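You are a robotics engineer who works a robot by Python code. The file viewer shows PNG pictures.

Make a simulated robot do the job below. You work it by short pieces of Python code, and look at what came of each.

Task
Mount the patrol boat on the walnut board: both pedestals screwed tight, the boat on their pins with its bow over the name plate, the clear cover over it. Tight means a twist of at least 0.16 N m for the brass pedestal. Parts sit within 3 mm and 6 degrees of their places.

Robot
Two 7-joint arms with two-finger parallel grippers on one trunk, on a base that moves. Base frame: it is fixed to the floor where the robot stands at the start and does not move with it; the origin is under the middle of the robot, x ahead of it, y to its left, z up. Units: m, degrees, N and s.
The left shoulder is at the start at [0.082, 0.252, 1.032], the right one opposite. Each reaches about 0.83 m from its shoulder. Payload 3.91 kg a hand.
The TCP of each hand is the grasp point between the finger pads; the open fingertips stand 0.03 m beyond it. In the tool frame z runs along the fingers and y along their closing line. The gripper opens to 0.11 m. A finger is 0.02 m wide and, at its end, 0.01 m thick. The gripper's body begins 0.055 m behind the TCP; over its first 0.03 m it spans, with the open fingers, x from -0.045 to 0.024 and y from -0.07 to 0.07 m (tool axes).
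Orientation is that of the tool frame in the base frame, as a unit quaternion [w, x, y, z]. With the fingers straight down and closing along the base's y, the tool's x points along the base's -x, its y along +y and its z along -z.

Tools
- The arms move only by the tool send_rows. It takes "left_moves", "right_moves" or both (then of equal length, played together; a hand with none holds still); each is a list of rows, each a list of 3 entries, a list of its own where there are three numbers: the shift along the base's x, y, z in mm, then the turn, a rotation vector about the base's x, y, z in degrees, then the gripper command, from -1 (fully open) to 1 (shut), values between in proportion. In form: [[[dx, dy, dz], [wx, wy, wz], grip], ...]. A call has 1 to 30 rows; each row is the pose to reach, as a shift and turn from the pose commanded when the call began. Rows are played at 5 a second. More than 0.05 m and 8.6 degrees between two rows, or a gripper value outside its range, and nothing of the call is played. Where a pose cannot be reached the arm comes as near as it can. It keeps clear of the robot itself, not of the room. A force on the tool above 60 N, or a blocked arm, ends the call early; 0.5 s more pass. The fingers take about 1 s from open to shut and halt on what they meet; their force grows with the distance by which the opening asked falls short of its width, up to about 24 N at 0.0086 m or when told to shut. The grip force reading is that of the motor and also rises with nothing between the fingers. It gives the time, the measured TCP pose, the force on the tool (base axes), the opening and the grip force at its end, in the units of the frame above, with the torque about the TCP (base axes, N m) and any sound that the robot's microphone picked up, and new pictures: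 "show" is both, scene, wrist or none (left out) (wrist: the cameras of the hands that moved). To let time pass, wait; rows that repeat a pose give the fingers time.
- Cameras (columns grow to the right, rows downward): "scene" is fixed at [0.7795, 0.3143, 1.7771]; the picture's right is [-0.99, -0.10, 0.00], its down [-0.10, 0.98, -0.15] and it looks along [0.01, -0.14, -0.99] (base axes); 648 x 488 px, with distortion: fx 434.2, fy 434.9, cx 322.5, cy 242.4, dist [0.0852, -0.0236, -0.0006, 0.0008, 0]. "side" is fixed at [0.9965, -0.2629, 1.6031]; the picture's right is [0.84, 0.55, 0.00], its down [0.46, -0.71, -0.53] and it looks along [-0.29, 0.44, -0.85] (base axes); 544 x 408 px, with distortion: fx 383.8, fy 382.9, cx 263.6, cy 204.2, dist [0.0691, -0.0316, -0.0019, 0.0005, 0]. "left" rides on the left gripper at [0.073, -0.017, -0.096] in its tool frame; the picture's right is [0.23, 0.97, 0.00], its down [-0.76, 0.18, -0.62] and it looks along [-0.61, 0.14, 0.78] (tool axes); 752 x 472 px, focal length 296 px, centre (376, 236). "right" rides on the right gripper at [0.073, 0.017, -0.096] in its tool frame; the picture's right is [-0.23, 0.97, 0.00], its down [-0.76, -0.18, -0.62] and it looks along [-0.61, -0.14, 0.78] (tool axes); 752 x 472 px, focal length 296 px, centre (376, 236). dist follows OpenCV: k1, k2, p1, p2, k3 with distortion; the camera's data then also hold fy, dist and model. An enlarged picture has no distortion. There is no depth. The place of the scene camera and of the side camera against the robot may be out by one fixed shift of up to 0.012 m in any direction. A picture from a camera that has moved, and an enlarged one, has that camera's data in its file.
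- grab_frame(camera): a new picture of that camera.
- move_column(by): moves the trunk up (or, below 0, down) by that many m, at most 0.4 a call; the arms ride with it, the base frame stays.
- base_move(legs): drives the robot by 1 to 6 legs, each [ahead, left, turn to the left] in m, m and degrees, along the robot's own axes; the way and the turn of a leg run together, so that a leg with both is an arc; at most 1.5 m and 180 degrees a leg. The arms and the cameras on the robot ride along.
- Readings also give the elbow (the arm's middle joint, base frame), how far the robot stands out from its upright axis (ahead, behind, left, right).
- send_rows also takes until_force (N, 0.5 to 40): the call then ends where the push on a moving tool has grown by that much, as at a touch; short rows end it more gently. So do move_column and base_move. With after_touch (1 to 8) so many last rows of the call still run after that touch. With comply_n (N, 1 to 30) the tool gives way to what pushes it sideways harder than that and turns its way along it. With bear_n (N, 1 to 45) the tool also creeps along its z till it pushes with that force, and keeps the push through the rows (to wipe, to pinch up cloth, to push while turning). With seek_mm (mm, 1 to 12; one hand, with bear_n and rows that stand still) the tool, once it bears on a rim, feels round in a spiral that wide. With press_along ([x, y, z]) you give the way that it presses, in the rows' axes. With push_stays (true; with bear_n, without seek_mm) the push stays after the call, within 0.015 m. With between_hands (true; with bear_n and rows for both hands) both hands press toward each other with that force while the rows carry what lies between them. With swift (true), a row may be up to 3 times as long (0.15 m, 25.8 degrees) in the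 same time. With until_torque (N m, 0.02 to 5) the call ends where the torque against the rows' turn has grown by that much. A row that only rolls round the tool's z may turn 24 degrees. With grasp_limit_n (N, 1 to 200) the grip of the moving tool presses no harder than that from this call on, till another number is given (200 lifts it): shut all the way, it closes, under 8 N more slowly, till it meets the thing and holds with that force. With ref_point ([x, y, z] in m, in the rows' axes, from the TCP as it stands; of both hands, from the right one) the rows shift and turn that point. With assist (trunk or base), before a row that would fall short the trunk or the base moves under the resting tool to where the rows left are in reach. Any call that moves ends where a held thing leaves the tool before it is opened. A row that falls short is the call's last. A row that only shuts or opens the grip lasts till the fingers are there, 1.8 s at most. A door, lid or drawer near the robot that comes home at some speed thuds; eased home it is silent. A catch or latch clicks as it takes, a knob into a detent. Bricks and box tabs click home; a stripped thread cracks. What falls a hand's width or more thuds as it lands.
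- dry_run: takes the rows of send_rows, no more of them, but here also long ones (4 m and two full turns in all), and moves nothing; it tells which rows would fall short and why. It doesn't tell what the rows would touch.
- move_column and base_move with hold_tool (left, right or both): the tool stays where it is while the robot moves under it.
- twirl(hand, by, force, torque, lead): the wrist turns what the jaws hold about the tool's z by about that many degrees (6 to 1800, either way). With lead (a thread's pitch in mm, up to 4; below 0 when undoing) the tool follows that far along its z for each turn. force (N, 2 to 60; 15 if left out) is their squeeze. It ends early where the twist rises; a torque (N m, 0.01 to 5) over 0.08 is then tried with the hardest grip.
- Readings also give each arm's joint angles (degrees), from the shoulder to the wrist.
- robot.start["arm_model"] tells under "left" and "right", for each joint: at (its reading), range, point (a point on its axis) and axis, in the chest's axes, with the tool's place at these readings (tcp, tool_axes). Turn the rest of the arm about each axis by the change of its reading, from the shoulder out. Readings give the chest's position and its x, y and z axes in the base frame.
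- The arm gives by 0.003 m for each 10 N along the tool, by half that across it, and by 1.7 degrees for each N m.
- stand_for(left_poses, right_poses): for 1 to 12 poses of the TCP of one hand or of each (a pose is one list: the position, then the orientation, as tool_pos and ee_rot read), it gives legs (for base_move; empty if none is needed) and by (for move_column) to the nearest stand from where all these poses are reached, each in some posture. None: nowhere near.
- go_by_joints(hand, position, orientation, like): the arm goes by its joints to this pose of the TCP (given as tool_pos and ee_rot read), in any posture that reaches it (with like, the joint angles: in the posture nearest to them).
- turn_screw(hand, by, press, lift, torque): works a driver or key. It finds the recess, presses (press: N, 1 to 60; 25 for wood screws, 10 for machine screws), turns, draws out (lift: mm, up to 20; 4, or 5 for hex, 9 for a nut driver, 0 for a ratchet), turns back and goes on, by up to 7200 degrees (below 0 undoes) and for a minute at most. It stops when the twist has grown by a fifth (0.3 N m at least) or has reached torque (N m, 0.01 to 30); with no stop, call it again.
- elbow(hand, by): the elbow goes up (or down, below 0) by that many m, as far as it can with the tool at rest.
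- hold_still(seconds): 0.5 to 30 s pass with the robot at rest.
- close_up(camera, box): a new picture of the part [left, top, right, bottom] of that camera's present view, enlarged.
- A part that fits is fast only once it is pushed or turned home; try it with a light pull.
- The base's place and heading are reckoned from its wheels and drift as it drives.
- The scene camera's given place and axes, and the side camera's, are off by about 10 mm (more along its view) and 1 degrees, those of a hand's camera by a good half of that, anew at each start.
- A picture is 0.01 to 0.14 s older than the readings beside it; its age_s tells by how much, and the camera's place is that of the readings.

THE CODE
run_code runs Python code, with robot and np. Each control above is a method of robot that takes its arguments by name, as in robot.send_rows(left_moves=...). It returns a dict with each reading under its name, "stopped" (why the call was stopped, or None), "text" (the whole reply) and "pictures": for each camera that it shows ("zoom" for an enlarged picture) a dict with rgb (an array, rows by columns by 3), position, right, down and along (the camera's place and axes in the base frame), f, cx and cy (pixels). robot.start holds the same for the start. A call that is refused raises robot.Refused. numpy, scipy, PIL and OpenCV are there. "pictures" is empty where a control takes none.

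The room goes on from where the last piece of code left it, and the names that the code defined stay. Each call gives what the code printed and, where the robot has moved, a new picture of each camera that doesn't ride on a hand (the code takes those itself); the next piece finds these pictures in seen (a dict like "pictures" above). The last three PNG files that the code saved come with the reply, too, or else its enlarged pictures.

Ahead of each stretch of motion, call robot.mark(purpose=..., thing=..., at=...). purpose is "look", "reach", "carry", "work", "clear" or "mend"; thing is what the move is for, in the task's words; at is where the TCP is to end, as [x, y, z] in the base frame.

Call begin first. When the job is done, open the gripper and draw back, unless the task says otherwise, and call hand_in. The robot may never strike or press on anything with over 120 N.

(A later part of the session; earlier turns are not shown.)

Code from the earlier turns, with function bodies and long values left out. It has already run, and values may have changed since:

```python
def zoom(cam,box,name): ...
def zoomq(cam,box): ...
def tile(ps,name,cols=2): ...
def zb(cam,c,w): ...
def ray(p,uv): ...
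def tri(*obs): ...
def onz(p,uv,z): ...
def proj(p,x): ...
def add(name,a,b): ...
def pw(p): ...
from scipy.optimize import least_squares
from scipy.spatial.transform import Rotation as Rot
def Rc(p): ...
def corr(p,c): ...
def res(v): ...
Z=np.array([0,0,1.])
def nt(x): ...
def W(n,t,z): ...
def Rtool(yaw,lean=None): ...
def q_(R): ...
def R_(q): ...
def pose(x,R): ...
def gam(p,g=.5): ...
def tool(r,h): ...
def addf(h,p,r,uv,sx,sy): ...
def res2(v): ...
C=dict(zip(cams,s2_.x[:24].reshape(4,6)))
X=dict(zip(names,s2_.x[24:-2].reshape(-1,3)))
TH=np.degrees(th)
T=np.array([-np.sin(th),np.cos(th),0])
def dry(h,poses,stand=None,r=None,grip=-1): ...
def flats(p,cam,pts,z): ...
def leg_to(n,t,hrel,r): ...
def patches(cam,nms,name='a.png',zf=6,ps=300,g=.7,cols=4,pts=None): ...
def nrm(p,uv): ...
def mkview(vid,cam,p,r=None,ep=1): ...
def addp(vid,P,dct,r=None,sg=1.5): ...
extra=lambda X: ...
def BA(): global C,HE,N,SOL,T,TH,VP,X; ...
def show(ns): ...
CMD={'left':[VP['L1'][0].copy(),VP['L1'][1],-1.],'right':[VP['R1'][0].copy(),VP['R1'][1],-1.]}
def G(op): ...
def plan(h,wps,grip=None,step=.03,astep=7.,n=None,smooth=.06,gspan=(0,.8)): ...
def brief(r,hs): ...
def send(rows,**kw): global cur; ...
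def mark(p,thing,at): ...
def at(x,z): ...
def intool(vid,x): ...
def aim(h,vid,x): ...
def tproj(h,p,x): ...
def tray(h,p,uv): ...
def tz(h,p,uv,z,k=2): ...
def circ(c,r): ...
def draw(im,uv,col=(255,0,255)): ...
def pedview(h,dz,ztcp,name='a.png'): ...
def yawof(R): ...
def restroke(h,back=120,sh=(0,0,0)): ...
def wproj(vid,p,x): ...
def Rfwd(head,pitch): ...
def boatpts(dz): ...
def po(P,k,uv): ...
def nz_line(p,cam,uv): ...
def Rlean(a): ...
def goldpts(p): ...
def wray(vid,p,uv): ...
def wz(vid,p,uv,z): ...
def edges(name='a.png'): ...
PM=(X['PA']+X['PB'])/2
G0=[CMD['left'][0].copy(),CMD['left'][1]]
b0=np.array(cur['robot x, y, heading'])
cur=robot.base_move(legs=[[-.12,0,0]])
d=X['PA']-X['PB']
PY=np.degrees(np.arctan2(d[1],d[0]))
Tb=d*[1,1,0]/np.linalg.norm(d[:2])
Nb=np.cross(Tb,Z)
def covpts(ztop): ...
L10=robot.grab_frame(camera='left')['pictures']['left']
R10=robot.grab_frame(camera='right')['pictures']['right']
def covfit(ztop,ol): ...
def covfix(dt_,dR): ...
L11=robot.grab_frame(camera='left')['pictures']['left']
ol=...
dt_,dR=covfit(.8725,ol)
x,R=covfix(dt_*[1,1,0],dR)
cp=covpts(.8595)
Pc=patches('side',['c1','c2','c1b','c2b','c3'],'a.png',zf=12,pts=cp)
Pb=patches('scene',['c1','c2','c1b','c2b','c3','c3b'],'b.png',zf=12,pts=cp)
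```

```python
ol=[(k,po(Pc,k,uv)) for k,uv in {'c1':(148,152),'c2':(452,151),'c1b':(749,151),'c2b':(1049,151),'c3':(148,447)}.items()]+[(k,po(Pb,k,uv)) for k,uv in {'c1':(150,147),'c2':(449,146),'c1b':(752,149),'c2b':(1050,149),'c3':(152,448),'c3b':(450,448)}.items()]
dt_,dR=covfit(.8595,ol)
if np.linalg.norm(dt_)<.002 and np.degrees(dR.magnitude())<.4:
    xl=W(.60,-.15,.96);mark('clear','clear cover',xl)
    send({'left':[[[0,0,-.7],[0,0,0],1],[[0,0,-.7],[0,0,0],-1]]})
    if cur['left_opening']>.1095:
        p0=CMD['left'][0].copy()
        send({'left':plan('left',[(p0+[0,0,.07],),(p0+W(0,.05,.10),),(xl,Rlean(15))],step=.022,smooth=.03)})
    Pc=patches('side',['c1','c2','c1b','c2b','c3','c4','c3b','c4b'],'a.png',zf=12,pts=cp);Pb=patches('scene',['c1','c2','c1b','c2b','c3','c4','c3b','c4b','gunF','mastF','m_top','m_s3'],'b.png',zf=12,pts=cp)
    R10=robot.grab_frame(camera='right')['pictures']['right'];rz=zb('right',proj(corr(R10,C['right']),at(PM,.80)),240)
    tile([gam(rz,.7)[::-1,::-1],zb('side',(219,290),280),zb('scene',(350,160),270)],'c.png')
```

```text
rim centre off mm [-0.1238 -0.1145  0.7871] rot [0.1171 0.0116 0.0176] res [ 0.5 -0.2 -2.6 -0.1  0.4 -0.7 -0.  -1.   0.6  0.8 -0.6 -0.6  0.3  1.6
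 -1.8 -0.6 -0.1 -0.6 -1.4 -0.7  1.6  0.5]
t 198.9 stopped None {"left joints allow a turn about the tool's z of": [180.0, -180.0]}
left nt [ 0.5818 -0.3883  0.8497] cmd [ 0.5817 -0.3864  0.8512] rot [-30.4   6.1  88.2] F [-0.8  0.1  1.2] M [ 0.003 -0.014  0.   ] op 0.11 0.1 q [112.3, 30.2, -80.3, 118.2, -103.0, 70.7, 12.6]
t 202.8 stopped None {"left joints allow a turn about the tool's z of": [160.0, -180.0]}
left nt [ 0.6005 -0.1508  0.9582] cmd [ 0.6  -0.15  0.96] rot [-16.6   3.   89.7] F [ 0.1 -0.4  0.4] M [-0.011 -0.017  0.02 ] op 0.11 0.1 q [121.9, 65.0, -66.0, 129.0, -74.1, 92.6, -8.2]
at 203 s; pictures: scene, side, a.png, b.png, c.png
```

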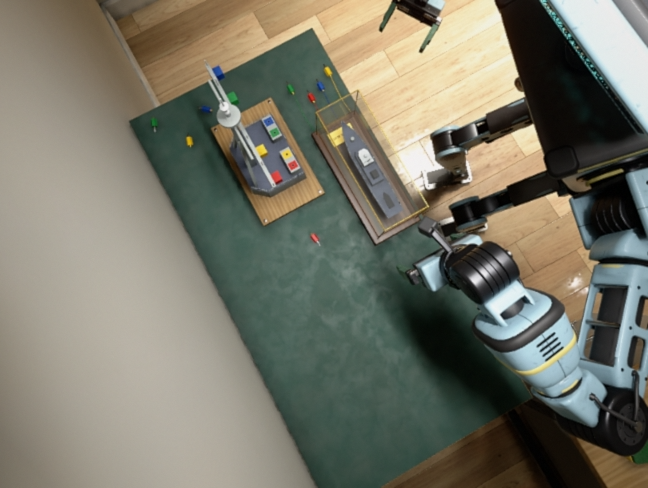

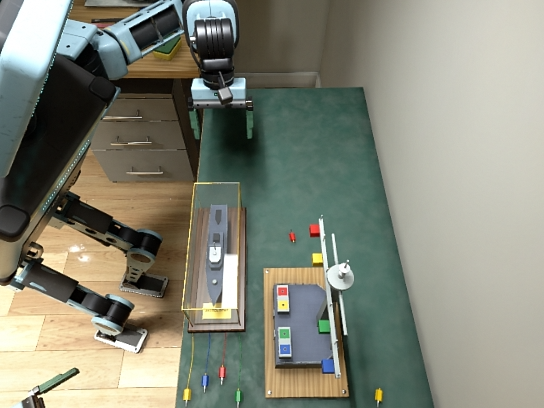

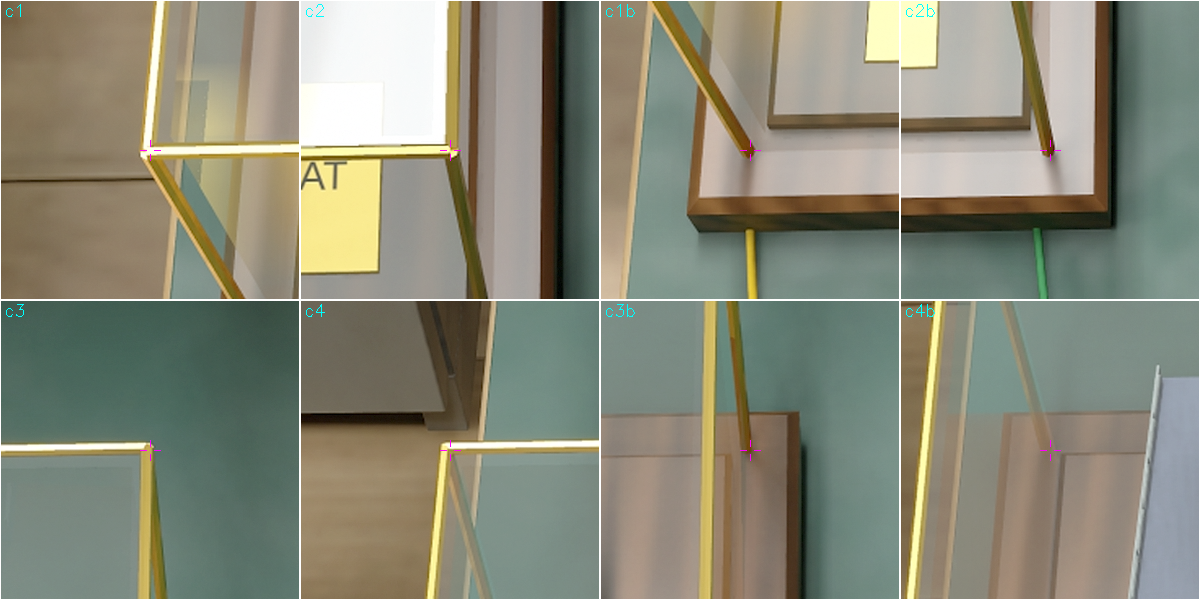

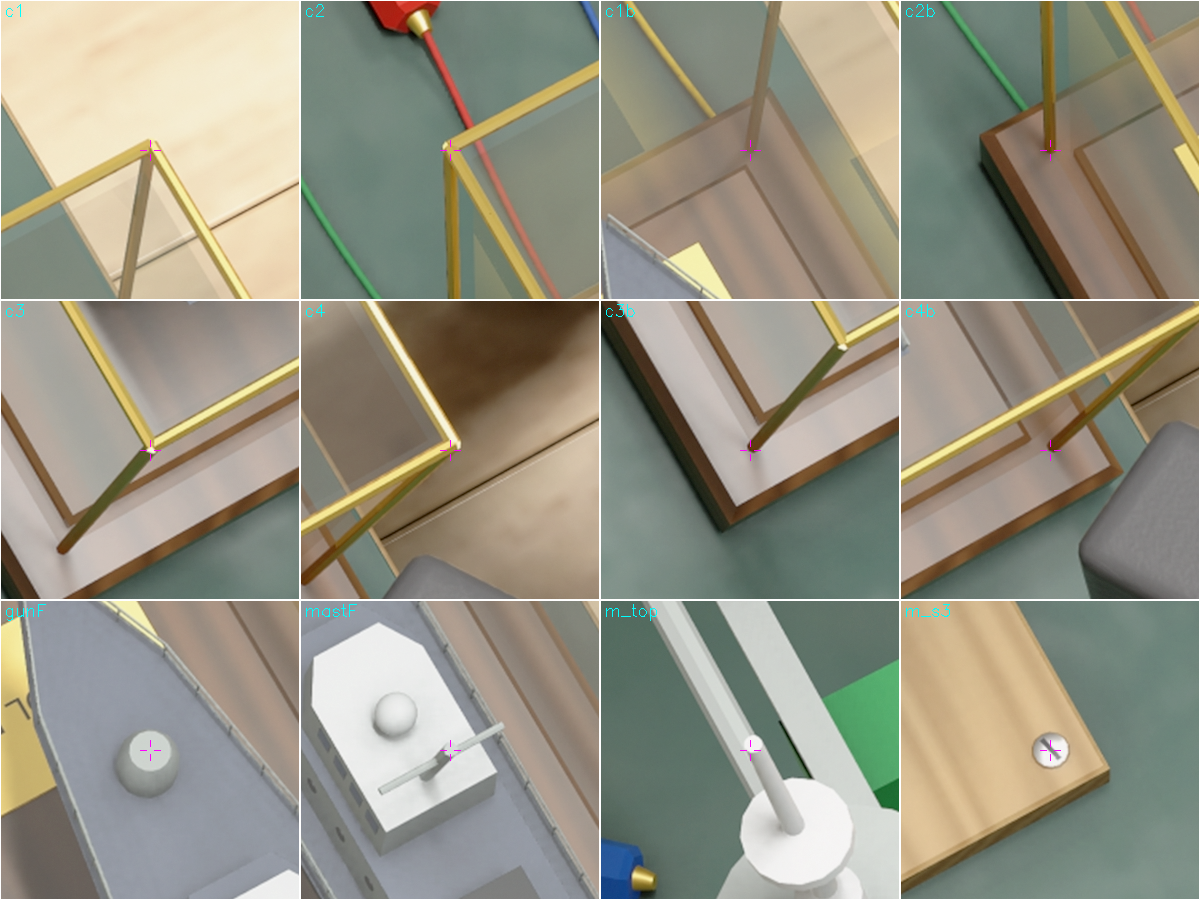

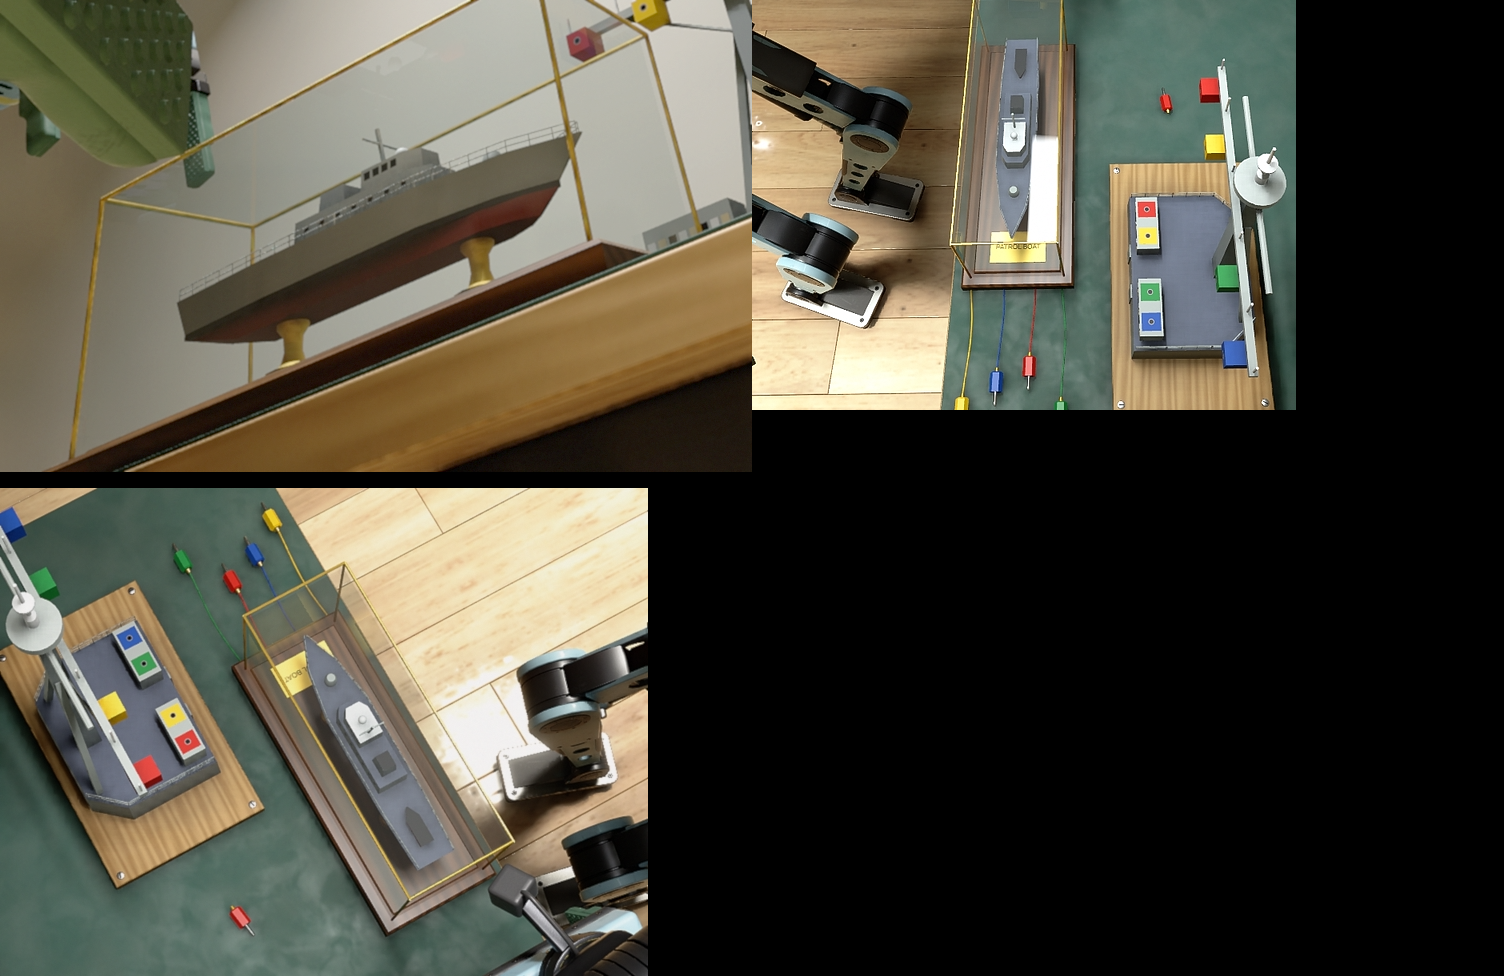

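Request:
hand_in()

```text
Handed in.
```

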